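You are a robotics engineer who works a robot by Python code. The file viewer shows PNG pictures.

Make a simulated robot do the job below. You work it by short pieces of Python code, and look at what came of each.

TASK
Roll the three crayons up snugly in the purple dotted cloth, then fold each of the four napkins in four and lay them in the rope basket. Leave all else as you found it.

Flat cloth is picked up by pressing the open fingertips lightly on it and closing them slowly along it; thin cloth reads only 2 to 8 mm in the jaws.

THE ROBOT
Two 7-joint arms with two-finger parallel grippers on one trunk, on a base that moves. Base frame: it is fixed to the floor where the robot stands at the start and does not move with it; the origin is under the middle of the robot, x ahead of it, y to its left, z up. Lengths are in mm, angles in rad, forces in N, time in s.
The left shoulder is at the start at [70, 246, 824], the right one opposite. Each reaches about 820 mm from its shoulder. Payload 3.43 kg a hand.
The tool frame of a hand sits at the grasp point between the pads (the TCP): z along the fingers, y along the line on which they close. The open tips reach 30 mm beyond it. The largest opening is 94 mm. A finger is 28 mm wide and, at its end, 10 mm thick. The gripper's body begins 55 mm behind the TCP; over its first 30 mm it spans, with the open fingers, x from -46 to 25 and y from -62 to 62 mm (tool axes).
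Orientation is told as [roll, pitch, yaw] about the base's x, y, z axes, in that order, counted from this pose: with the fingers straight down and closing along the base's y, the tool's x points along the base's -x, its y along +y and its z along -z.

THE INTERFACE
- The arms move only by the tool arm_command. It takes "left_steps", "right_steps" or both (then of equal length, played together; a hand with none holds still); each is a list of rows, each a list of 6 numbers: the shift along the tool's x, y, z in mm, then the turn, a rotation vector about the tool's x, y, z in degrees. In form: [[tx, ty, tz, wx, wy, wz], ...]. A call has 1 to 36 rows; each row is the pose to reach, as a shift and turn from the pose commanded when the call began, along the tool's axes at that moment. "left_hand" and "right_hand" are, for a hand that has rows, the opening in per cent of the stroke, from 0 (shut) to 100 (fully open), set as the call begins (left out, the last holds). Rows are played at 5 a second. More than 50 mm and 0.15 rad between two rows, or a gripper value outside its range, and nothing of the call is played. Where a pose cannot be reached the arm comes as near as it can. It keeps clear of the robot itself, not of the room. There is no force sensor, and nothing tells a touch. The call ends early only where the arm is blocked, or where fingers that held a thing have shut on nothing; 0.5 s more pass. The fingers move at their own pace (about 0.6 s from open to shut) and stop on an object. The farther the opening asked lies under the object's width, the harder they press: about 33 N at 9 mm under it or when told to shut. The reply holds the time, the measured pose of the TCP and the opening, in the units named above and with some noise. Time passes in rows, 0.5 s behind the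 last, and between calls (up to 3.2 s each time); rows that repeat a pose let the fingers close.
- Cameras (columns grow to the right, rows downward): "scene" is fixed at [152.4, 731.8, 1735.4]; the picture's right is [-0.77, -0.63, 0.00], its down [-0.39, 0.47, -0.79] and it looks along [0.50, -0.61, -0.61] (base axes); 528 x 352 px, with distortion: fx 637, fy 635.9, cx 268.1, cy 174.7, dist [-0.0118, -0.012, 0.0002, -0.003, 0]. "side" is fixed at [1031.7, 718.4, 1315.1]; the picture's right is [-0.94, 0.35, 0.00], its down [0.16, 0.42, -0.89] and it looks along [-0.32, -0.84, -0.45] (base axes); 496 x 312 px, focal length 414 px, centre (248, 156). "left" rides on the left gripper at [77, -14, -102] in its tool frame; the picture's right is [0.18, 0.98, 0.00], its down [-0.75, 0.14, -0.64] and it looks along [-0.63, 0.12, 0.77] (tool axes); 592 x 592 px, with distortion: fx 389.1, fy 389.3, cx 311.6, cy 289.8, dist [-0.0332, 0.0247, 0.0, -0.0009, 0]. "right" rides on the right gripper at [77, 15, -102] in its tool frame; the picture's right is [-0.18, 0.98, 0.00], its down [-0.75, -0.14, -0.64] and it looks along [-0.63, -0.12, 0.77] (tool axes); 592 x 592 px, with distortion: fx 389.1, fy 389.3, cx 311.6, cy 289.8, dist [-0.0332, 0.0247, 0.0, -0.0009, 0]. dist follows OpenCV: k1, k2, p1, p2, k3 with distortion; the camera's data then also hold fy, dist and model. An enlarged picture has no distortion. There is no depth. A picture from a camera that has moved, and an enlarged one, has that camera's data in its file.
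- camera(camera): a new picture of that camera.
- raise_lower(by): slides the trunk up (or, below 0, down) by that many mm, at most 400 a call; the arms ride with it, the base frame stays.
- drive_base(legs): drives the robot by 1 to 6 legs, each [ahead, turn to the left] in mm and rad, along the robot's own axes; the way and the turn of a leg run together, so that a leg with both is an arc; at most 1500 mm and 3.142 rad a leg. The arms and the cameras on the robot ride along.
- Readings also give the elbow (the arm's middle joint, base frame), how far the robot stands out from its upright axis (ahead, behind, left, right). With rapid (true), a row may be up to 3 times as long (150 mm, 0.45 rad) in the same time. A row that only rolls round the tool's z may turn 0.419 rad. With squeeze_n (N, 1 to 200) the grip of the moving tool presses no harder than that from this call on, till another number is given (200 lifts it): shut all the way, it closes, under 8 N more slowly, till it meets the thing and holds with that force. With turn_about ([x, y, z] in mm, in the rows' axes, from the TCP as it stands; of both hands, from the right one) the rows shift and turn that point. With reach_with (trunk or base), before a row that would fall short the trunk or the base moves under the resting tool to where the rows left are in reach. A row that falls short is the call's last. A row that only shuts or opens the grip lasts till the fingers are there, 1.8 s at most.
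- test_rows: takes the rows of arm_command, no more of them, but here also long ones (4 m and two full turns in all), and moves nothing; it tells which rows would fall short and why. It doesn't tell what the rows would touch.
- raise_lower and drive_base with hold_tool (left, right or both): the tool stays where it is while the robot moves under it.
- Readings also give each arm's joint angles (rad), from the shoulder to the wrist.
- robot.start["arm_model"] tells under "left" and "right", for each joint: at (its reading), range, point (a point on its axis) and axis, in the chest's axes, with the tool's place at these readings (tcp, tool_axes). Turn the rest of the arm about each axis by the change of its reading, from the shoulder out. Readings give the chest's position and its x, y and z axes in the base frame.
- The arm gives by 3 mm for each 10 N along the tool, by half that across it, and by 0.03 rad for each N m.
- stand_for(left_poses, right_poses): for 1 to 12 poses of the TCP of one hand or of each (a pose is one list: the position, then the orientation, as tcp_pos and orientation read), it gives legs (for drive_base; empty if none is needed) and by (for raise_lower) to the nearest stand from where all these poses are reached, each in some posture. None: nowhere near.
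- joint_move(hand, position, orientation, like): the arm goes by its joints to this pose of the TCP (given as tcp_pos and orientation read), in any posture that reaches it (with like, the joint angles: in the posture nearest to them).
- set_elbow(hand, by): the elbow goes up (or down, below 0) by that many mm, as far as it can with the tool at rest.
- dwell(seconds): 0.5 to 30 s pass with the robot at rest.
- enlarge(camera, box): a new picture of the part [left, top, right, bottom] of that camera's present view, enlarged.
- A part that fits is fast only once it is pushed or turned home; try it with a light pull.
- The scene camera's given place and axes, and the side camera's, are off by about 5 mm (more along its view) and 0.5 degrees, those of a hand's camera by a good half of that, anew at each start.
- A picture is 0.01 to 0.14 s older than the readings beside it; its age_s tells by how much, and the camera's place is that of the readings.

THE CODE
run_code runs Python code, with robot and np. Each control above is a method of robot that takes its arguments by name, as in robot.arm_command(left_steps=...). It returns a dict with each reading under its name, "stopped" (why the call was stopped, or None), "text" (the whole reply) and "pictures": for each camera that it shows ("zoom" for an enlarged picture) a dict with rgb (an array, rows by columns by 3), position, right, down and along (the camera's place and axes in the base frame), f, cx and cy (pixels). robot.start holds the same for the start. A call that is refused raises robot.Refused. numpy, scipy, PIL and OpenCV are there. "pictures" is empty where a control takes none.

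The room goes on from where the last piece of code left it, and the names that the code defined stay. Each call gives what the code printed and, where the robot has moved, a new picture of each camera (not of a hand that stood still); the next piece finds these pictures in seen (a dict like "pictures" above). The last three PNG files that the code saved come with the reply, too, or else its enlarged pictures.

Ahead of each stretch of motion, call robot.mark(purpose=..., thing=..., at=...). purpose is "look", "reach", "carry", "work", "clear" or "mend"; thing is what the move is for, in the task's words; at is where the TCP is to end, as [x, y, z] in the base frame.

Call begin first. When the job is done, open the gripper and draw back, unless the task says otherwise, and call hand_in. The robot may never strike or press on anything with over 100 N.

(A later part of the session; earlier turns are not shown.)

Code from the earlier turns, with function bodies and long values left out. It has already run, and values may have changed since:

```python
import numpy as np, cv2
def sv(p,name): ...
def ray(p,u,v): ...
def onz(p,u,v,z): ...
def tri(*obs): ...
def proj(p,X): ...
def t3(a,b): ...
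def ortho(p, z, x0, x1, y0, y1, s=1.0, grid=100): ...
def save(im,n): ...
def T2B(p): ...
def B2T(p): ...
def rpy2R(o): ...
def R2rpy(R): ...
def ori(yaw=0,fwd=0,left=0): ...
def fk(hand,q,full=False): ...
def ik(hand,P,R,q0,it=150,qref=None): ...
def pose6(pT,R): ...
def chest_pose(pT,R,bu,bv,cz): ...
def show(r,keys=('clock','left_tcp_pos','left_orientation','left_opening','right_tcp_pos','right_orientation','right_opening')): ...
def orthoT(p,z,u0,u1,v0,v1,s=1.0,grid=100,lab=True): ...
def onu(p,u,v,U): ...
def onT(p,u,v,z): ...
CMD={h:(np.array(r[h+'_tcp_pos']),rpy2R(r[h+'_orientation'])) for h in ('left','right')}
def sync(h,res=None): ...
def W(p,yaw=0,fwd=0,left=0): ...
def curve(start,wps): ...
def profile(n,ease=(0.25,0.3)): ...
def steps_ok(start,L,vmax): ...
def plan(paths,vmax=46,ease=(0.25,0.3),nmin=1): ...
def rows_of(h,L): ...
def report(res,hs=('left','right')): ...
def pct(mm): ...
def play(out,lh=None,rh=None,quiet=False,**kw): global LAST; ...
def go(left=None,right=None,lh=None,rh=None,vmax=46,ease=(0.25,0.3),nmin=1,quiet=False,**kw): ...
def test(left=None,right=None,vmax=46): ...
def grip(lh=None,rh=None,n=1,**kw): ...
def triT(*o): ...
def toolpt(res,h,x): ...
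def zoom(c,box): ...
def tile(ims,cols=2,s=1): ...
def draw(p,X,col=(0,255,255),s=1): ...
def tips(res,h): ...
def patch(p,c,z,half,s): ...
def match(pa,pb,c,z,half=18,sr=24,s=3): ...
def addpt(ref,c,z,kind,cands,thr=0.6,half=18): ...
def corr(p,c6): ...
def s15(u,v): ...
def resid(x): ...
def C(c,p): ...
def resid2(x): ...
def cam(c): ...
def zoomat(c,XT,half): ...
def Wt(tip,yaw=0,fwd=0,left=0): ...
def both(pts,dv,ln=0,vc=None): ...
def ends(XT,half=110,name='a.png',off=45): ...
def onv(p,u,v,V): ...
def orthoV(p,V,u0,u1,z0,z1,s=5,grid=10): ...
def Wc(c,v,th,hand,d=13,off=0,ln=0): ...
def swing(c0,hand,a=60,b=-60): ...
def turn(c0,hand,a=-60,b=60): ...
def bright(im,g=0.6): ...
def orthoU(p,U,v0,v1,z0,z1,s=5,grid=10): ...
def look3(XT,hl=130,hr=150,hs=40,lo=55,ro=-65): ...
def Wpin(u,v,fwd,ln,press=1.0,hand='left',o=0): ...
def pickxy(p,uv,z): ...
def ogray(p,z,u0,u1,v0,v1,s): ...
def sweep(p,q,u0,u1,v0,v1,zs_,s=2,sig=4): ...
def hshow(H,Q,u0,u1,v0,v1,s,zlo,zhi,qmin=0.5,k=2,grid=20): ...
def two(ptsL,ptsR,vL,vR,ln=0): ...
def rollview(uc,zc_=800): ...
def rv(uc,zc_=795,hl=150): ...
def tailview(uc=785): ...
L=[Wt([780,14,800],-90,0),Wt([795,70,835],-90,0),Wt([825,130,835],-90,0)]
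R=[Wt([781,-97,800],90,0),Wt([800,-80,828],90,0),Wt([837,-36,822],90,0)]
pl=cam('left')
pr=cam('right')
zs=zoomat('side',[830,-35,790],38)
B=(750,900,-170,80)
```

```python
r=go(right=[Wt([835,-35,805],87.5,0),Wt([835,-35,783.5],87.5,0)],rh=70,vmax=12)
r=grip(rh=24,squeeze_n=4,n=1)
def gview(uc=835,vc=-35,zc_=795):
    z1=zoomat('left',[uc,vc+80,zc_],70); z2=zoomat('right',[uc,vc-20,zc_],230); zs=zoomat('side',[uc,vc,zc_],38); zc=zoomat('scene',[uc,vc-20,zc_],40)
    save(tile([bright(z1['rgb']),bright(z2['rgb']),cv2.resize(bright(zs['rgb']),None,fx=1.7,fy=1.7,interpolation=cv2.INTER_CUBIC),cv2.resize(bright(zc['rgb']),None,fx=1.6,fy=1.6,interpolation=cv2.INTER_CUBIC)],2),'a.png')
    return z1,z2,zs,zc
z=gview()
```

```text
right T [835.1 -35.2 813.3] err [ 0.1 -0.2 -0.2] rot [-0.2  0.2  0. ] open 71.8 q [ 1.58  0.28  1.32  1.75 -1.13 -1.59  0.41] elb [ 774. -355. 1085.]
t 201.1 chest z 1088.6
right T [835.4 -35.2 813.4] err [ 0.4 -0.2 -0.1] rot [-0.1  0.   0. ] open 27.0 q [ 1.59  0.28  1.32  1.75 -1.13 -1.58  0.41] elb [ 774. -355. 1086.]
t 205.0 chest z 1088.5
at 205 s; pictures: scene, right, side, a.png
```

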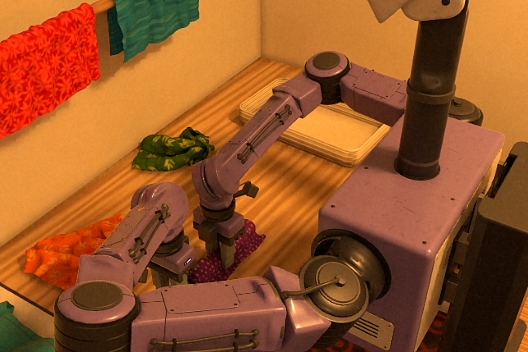

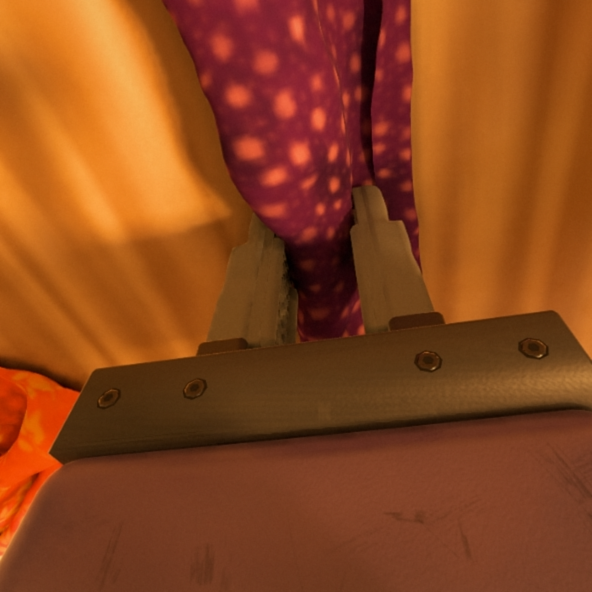

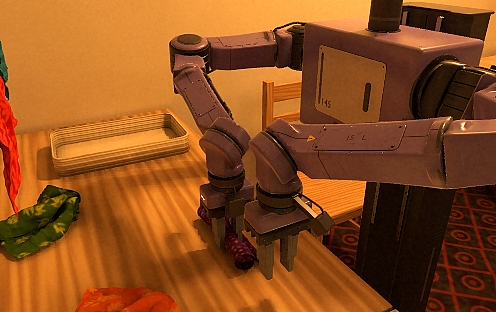

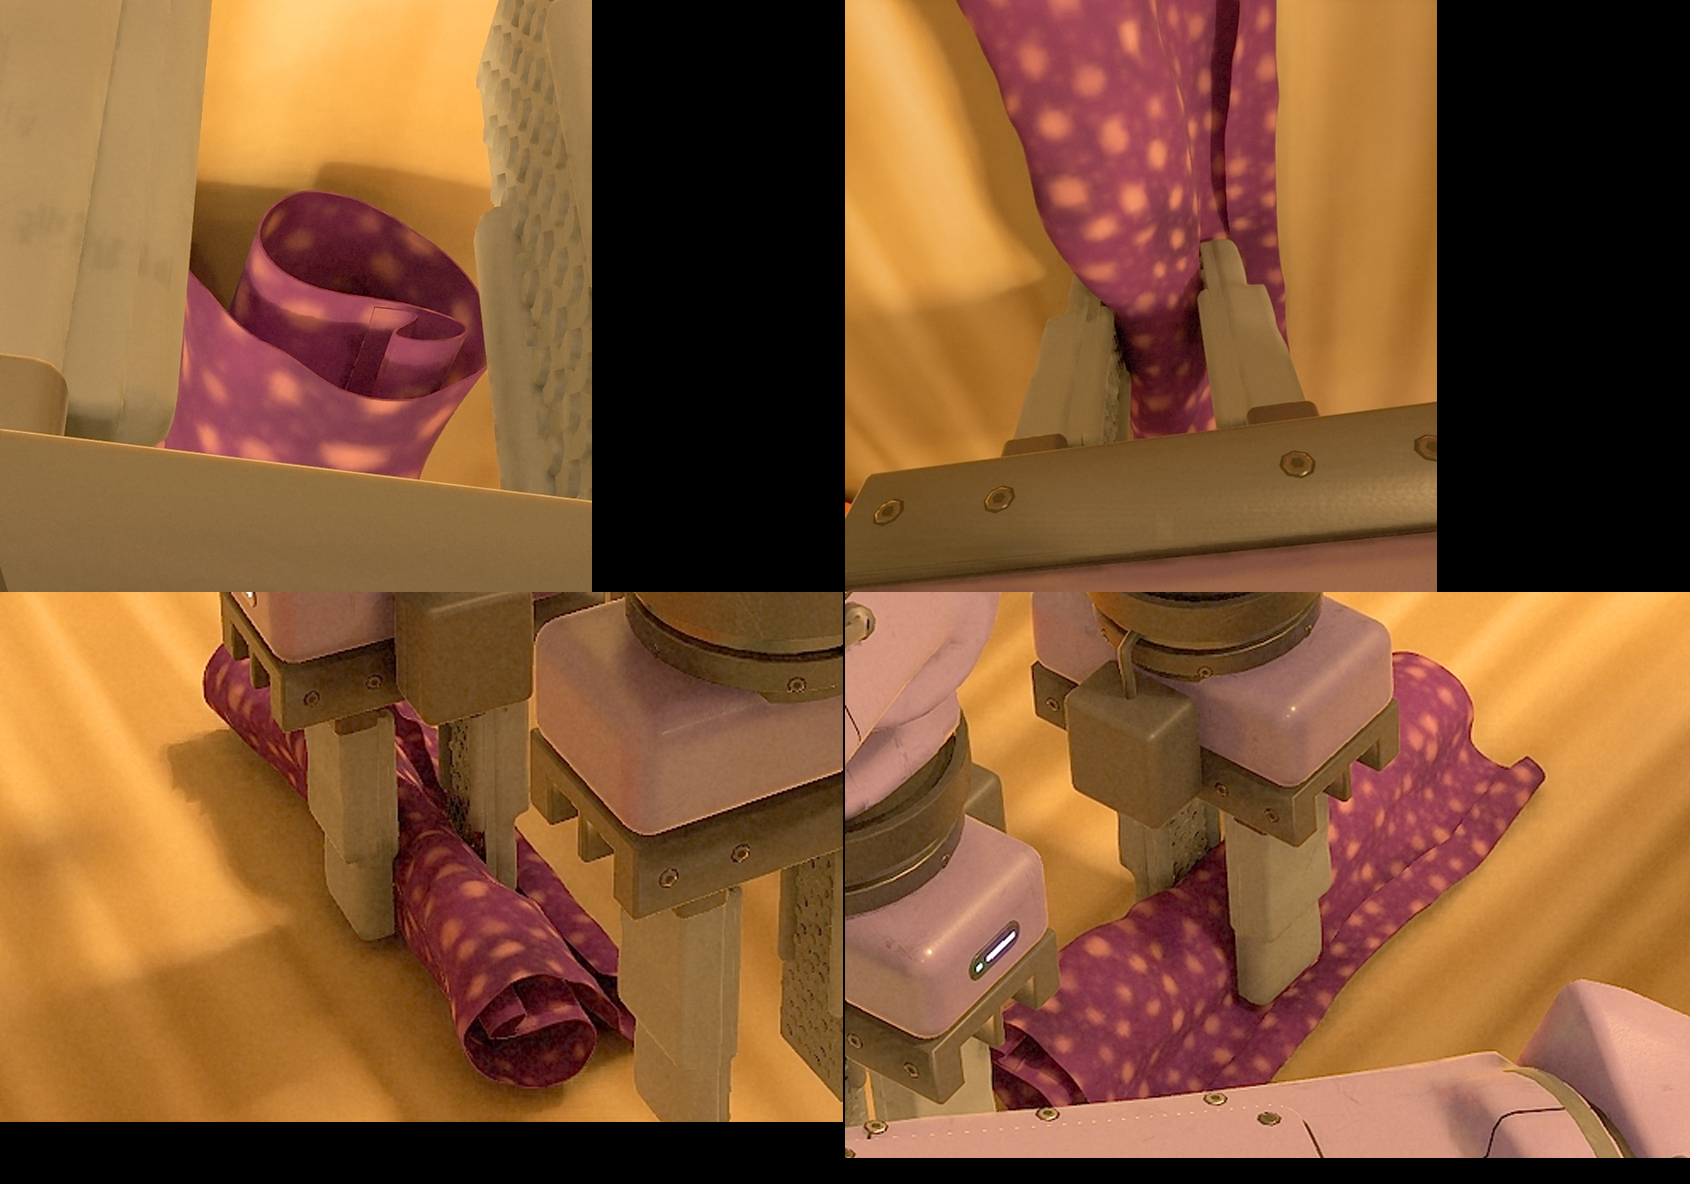

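```python
robot.mark(purpose='carry',thing='purple dotted cloth roll',at=list(Wt([870,-335,784],90,0,0)[0]))
r=go(right=[Wt([835,-35,800],87.5,0),Wt([838,-38,828],88,-8)],vmax=9)
z=gview(840,-38,835)
```

```text
right T [834.3 -38.4 857.7] err [ 0.5 -0.4 -0. ] rot [ 0.1  0.1 -0.1] open 26.6 q [ 1.7   0.32  1.33  1.89 -1.18 -1.6   0.52] elb [ 771. -365. 1119.]
t 207.0 chest z 1089.2
at 207 s; pictures: scene, right, side, a.png
```

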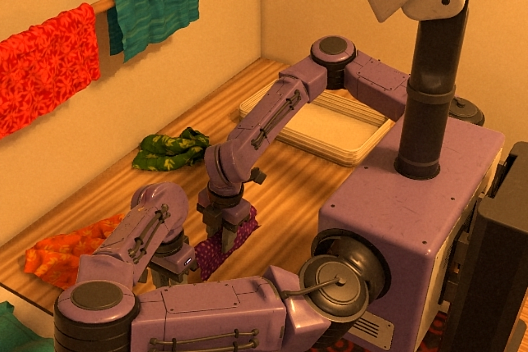

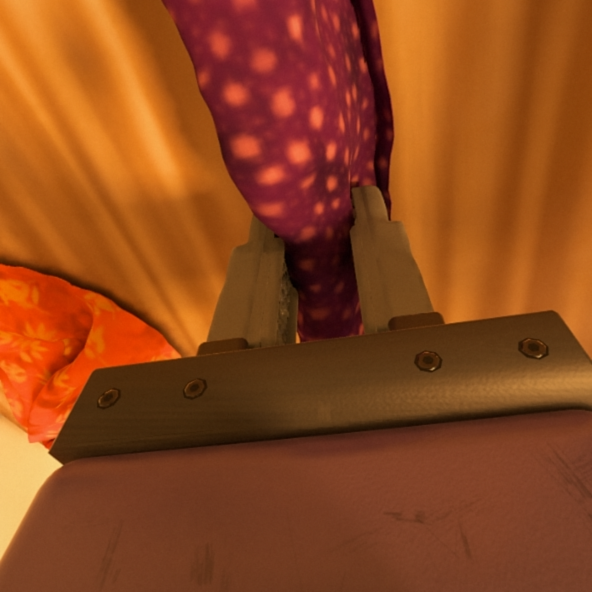

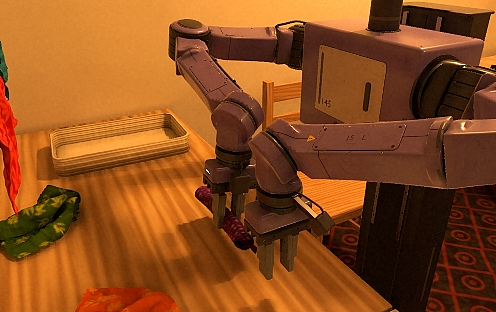

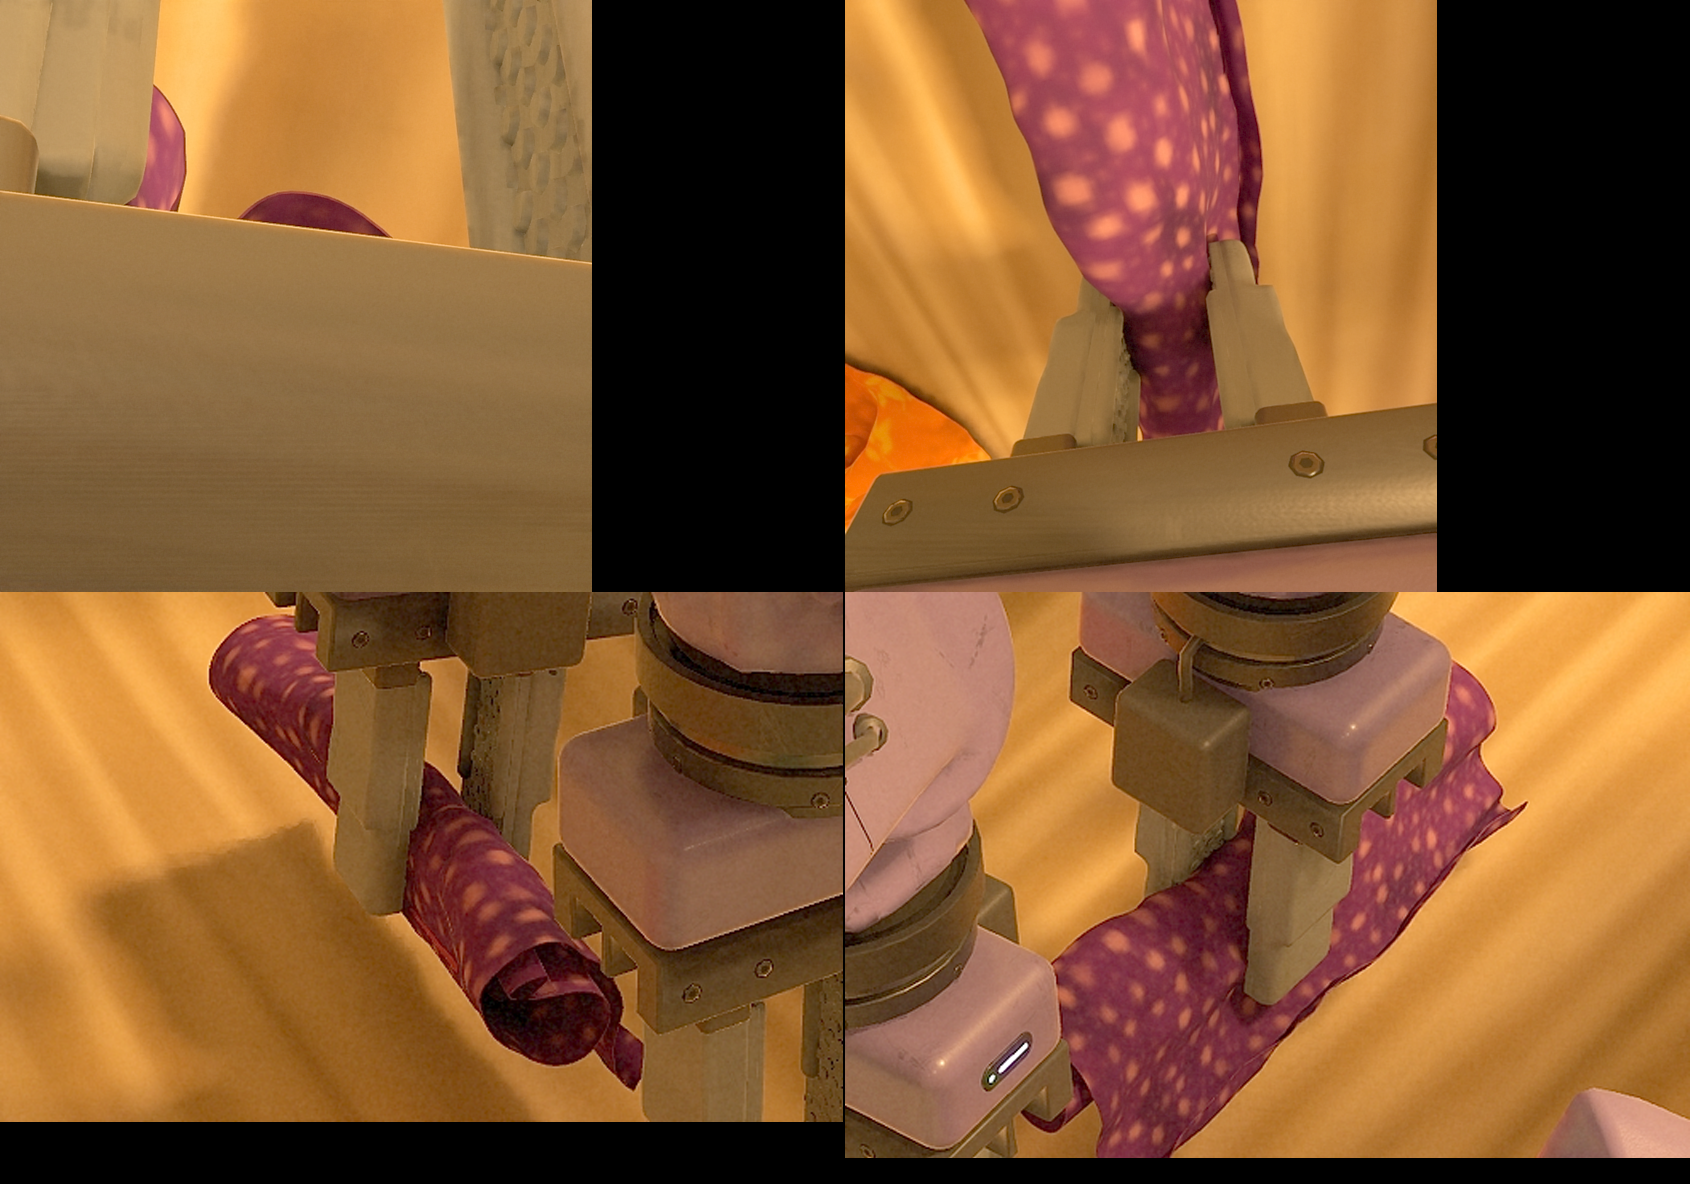

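```python
z1,z2,zs,zc=z
zs=zoomat('side',[835,45,830],22)
save(tile([orthoV(zs,50,780,880,790,870,s=7),orthoV(zc,-146,780,880,790,870,s=7),orthoU(zc,815,-170,80,790,870,s=3.5)],2),'c.png')
for fw in (-45,-55):
  for u in (900,930):
    t=test(right=[Wt([870,-150,835],90,-20),Wt([u,-335,825],90,fw),Wt([u-15,-335,803],90,fw),Wt([u-30,-335,792],90,-22),Wt([u-38,-335,784],90,0)],vmax=30)
```

```text
34 rows: every row is in reach
34 rows: every row is in reach
35 rows: every row is in reach
36 rows: every row is in reach
at 207 s; pictures: scene, side, c.png
```

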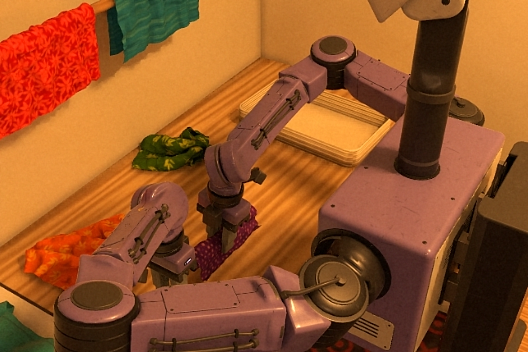

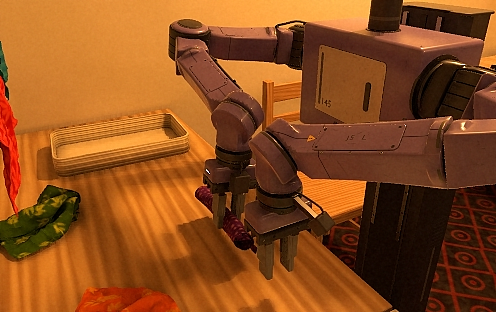

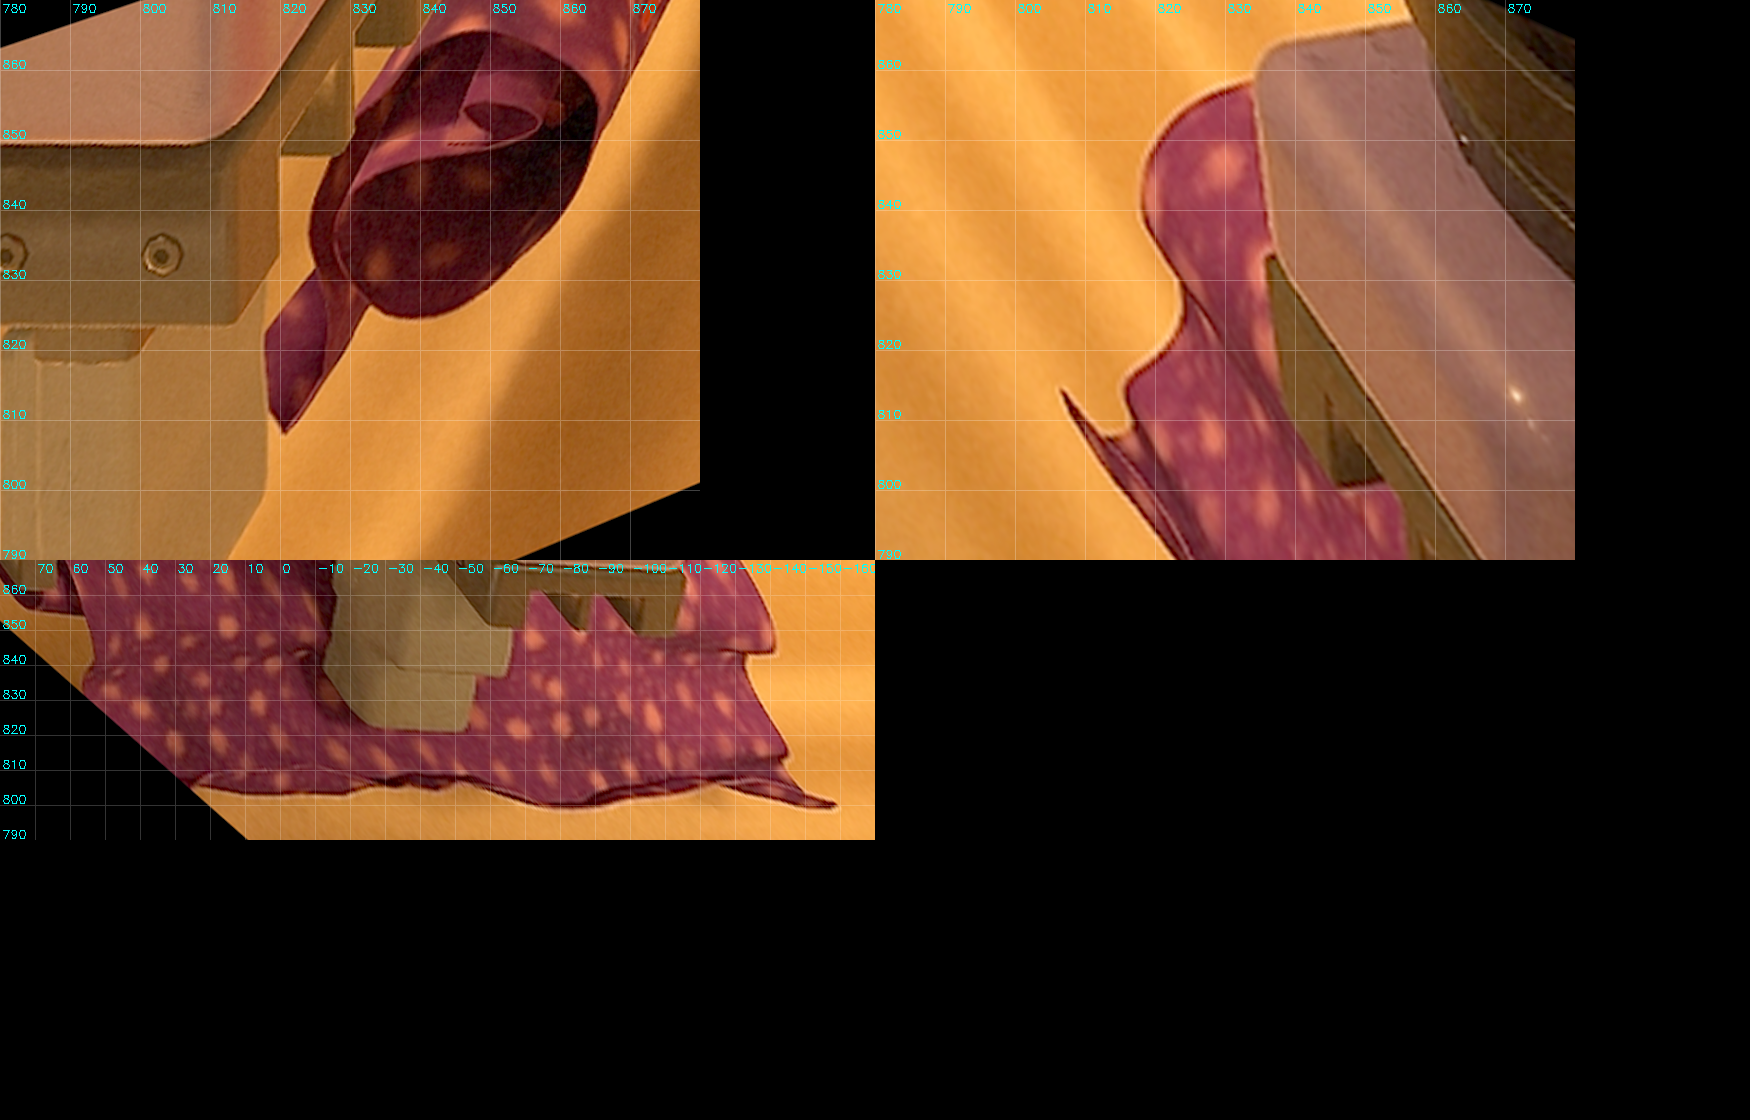

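```python
ps=cam('scene'); pd=cam('side'); pr=cam('right'); pl=cam('left')
save(tile([ps['rgb'],pd['rgb']],2,1.7),'a.png')
save(tile([pl['rgb'],pr['rgb']],2,1.3),'b.png')
print(CMD)
```

```text
{'left': (array([800.71281929, 237.45311332, 865.        ]), array([[-0.13161701,  0.99130064,  0.        ],
       [ 0.99130064,  0.13161701,  0.        ],
       [ 0.        ,  0.        , -1.        ]])), 'right': (array([831.57251309,  72.07610006, 857.70804206]), array([[ 0.09727762, -0.98564874,  0.13796238],
       [-0.99524543, -0.09566083,  0.01831755],
       [-0.00485707, -0.13908832, -0.99026807]]))}
at 207 s; pictures: a.png, b.png
```

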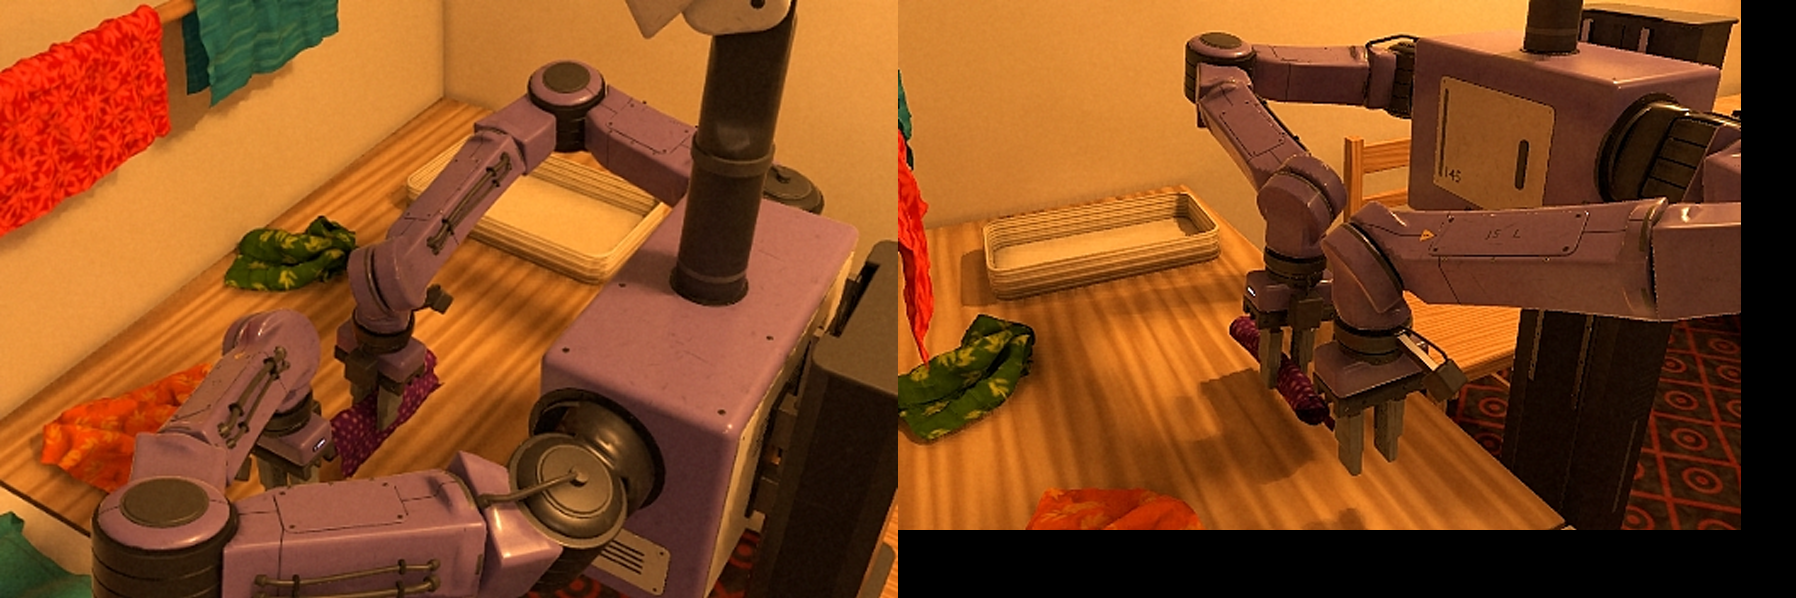

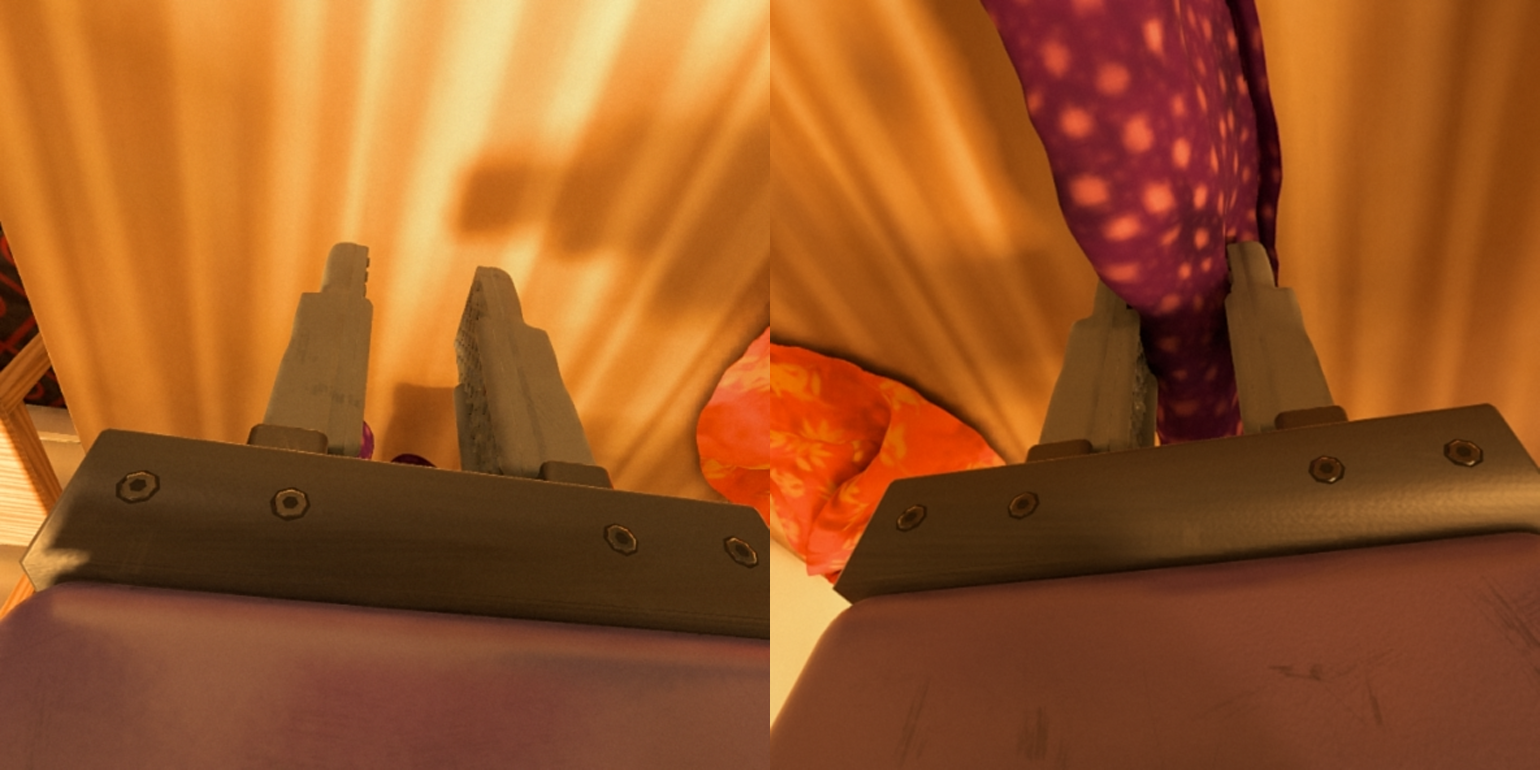

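```python
robot.mark(purpose='carry',thing='purple dotted cloth rolled round the crayons',at=T2B([880,-335,815]).tolist())
r=go(right=[Wt([870,-150,835],90,-20), Wt([915,-335,822],90,-50)],vmax=40)
zs=zoomat('side',[915,-300,810],30); zc=zoomat('scene',[915,-335,810],45); pr=cam('right')
save(tile([bright(zs['rgb']),bright(zc['rgb']),bright(pr['rgb'])],2,1.3),'a.png')
save(tile([orthoV(zs,-242,860,970,770,860,6),orthoV(pr,-440,860,970,770,860,6)],2),'b.png')
```

```text
clock: 209.5
left_tcp_pos: [801.1, 237.0, 864.7]
left_orientation: [-0.002, -0.003, -1.44]
left_opening: 29.6
left_joint angles: [1.957, 0.96, 1.059, 2.18, -1.044, -1.534, 0.033]
left_elbow: [608.0, 498.0, 1145.0]
right_tcp_pos: [928.0, -215.2, 841.1]
right_orientation: [-0.873, -0.002, 1.709]
right_opening: 24.3
right_joint angles: [1.613, 1.445, 1.07, 2.386, -2.546, -1.086, 0.168]
right_elbow: [623.0, -508.0, 1076.0]
right joints allow a turn about the tool's z of: [2.793, -4.189]
trunk travel left (down, up): [-667.0, 173.0]
robot x, y, heading: [422.2, 0.9, 0.133]
stands out: [510.0, 270.0, 540.0, 600.0]
chest position: [422.3, 0.8, 1087.4]
chest axes: [[0.9916, 0.1297, -0.0001], [-0.1297, 0.9916, 0.0], [0.0001, 0.0, 1.0]]
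stopped in row 10 (right hand): the held thing left the tool; the commanded pose is now the measured one
Traceback (most recent call last):
  File "code107", line 2, in <module>
    r=go(right=[Wt([870,-150,835],90,-20), Wt([915,-335,822],90,-50)],vmax=40)
  File "code11", line 65, in go
    return play(plan(paths,vmax,ease,nmin),lh,rh,quiet,**kw)
  File "code11", line 60, in play
    raise RuntimeError('stopped: '+str(res['stopped']))
RuntimeError: stopped: stopped in row 10 (right hand): the held thing left the tool; the commanded pose is now the measured one
at 210 s; pictures: scene, right, side
```

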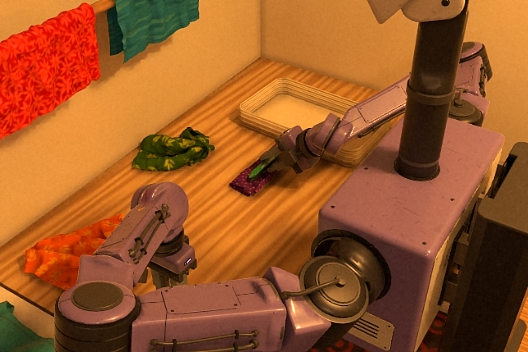

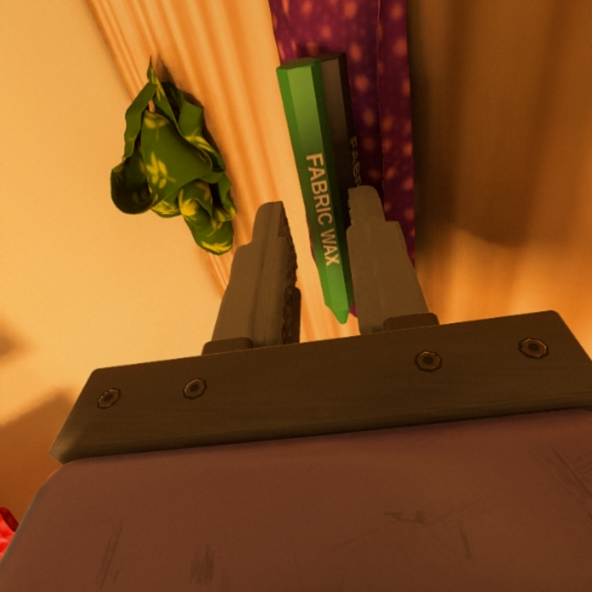

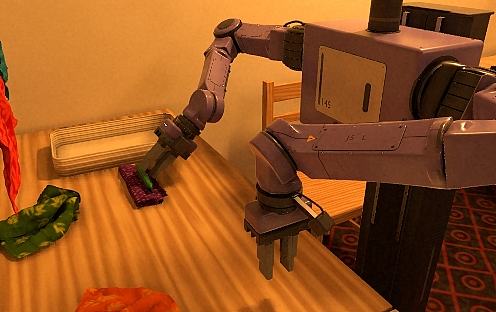

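```python
print(CMD['right'], B2T(CMD['right'][0]))
zs=zoomat('side',[925,-335,795],40); zc=zoomat('scene',[925,-335,795],45); pr=cam('right')
save(tile([bright(zs['rgb']),bright(zc['rgb'])],2,1.7),'a.png')
save(tile([bright(orthoT(zs,785,850,1010,-470,-200,3,20)),bright(orthoT(zc,785,850,1010,-470,-200,3,20)),bright(orthoT(pr,785,850,1010,-470,-200,3,20))],2),'b.png')
save(cv2.resize(bright(pr['rgb']),None,fx=2,fy=2,interpolation=cv2.INTER_CUBIC),'c.png')
```

```text
(array([ 928. , -215.2,  841.1]), array([[ 0.13776386, -0.6366153 ,  0.7587767 ],
       [-0.99046308, -0.08699978,  0.10683595],
       [-0.002     , -0.76625844, -0.64252938]])) [ 891.60301657 -335.46847966  841.1       ]
at 210 s; pictures: a.png, b.png, c.png
```

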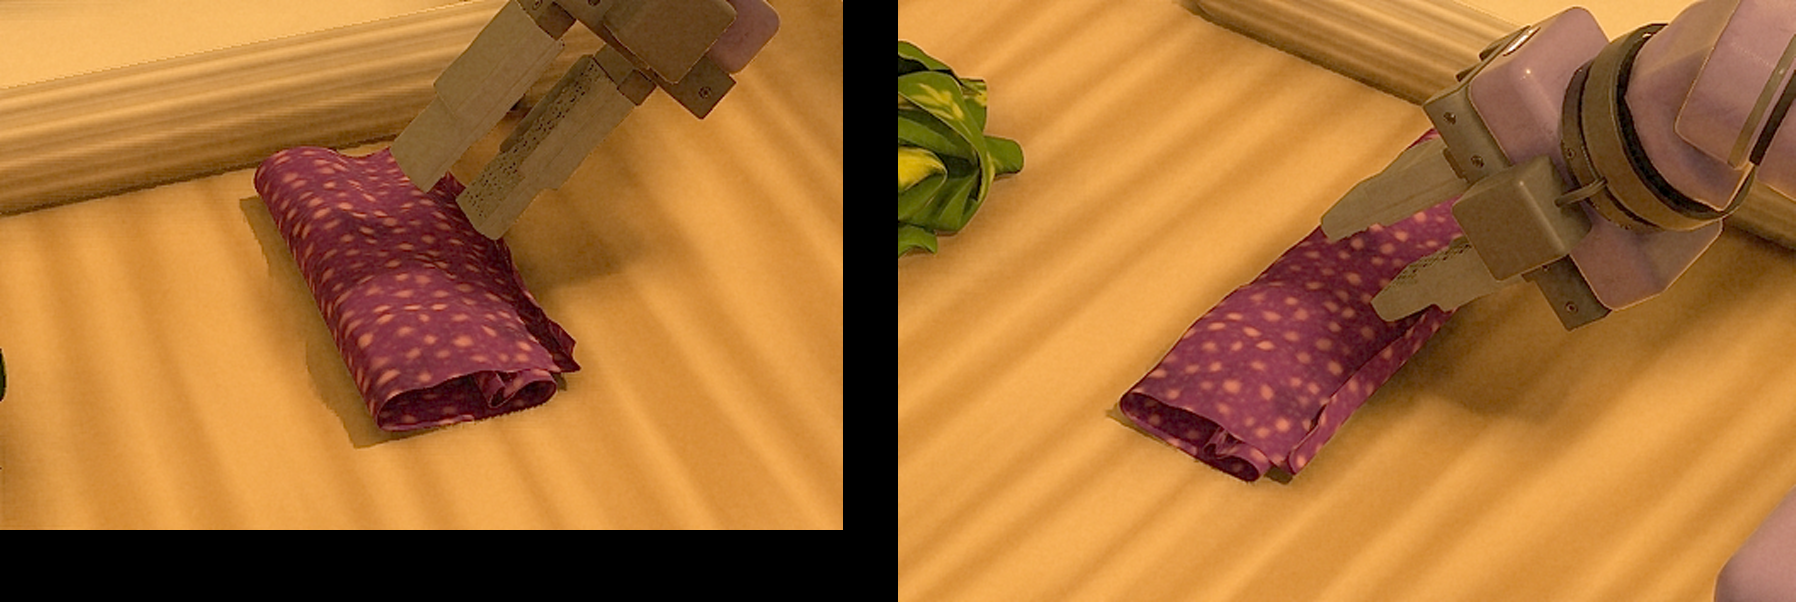

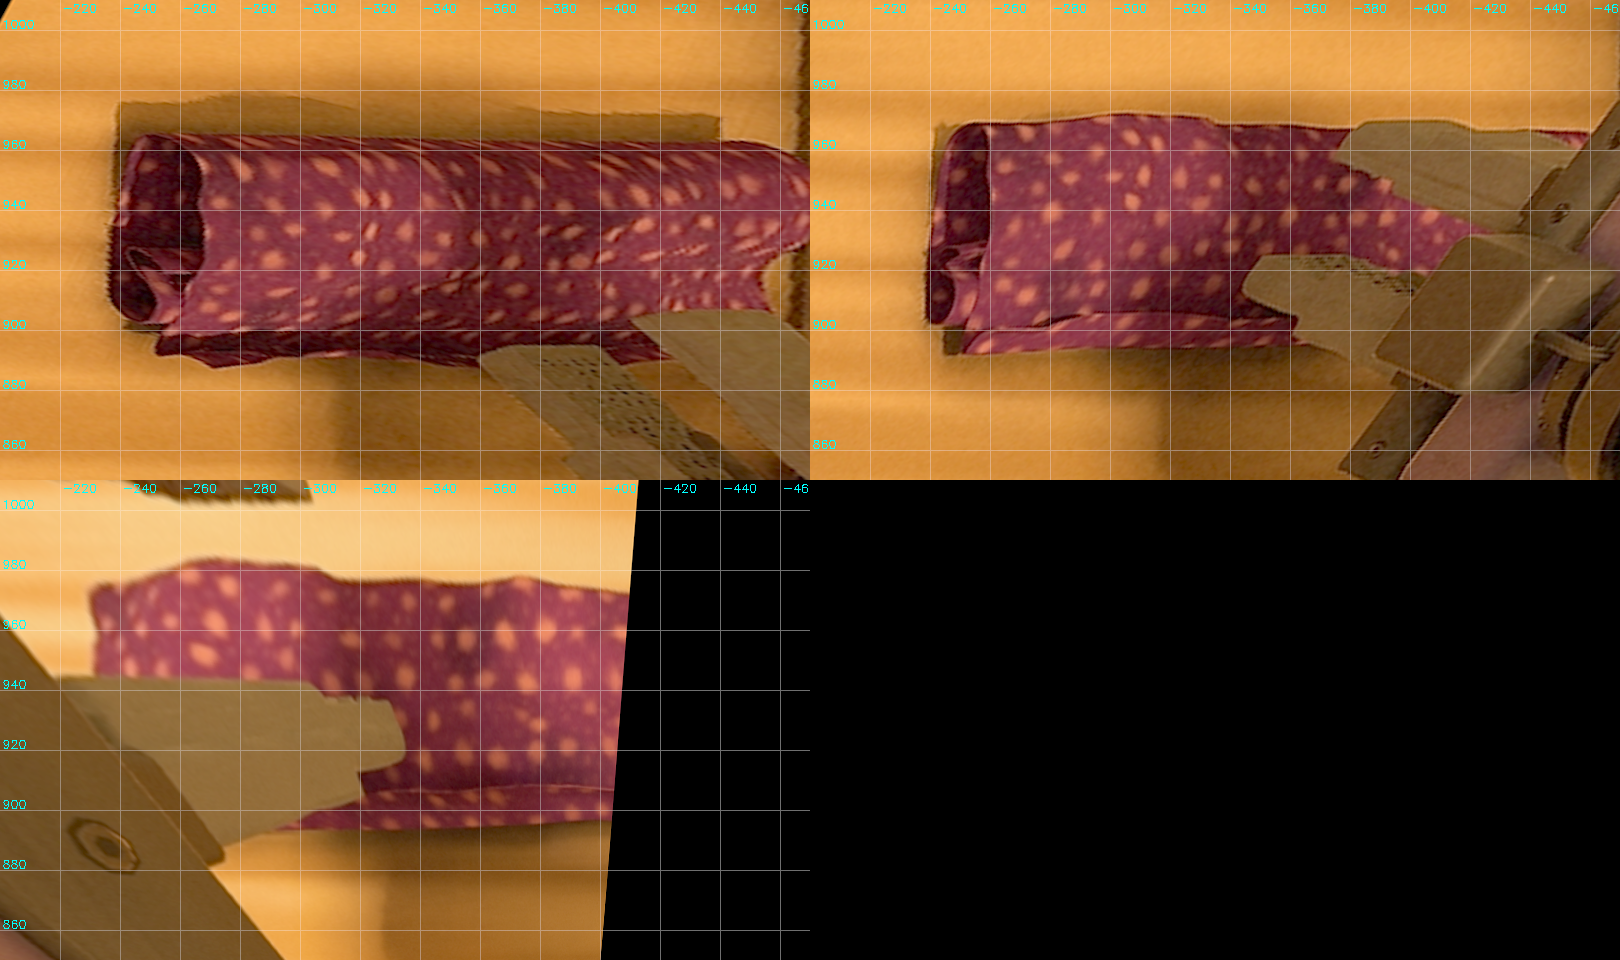

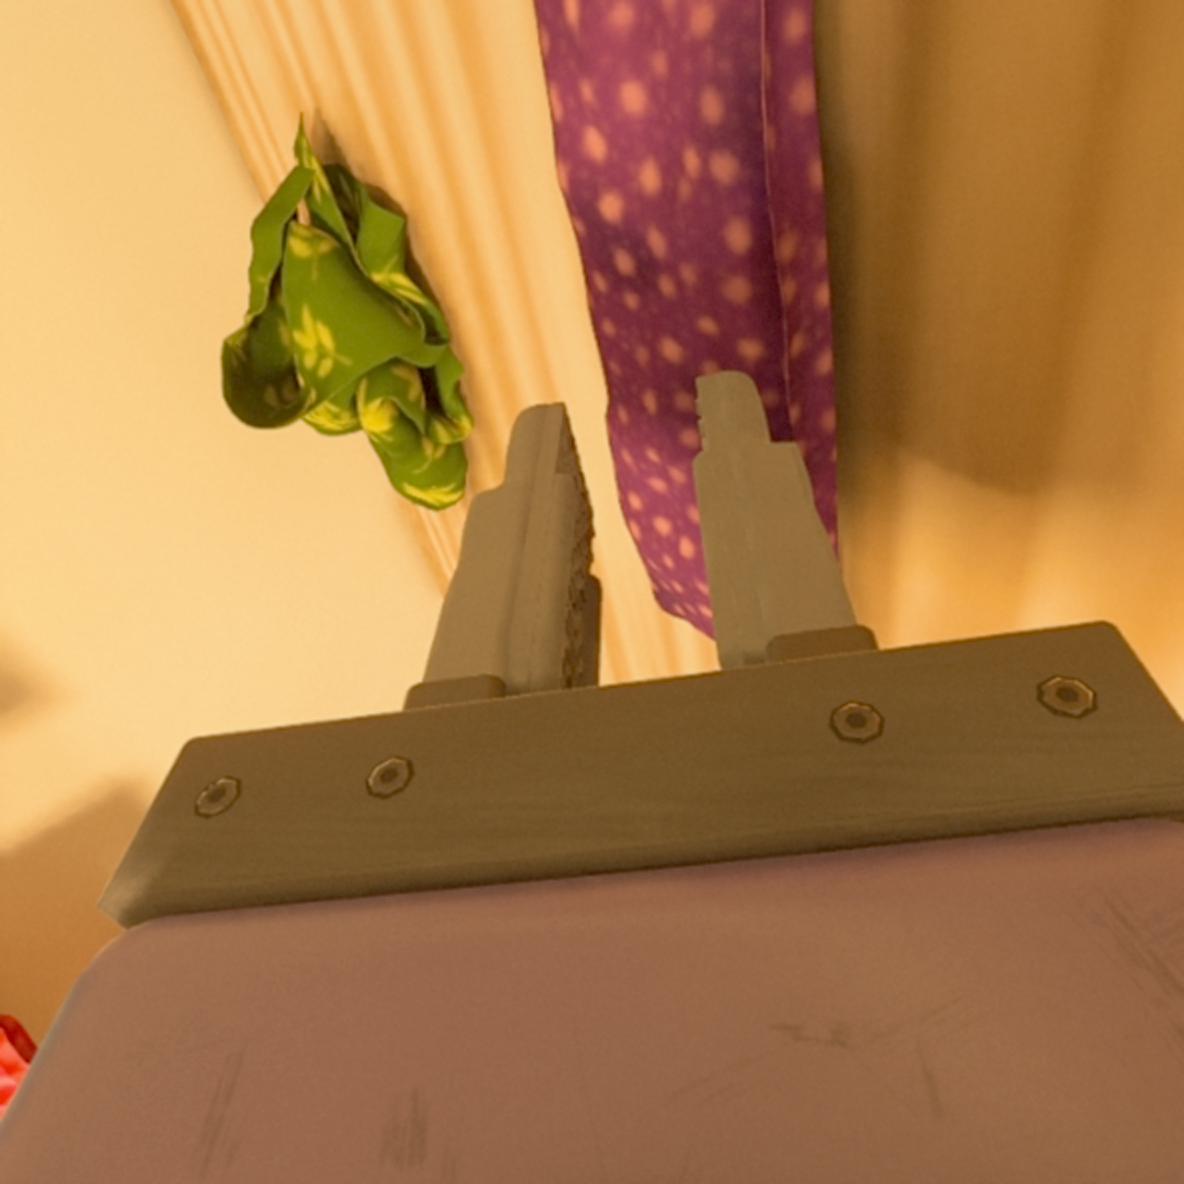

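```python
zs=zoomat('side',[930,-243,790],22); zc=zoomat('scene',[930,-243,790],22)
save(tile([bright(zs['rgb'],0.5),bright(zc['rgb'],0.5)],2,1.7),'a.png')
save(tile([orthoV(zs,-240,880,980,770,820,9),orthoV(zc,-240,880,980,770,820,9)],1),'b.png')
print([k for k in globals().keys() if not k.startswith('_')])
```

```text
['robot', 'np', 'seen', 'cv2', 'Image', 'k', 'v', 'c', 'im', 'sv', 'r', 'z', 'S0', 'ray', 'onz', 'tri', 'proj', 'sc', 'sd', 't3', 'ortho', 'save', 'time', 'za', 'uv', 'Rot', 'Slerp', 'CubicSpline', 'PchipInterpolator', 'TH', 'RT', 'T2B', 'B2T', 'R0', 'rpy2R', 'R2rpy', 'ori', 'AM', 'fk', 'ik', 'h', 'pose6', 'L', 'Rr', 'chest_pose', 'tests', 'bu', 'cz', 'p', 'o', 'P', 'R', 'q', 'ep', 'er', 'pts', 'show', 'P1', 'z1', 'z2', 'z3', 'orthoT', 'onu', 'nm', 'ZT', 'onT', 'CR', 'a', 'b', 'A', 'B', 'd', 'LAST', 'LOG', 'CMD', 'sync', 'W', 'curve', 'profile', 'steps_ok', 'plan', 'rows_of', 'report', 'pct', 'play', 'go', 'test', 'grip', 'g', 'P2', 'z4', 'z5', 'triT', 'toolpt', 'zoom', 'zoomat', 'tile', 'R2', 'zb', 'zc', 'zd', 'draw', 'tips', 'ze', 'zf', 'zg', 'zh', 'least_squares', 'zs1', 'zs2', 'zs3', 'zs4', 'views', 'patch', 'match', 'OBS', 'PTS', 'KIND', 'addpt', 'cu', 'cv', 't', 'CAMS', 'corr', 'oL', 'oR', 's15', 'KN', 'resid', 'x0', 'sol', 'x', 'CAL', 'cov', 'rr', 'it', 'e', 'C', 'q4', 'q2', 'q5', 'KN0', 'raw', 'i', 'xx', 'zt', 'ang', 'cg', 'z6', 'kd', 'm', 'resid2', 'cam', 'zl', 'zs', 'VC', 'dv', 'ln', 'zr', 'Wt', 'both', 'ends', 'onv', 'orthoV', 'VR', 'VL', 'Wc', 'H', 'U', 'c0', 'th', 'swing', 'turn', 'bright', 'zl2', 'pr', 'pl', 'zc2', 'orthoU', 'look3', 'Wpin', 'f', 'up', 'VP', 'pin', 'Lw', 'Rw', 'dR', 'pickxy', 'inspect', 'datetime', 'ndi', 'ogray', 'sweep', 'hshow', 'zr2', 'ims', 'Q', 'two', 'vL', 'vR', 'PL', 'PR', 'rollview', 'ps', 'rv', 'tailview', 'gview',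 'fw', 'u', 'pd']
at 210 s; pictures: a.png, b.png
```

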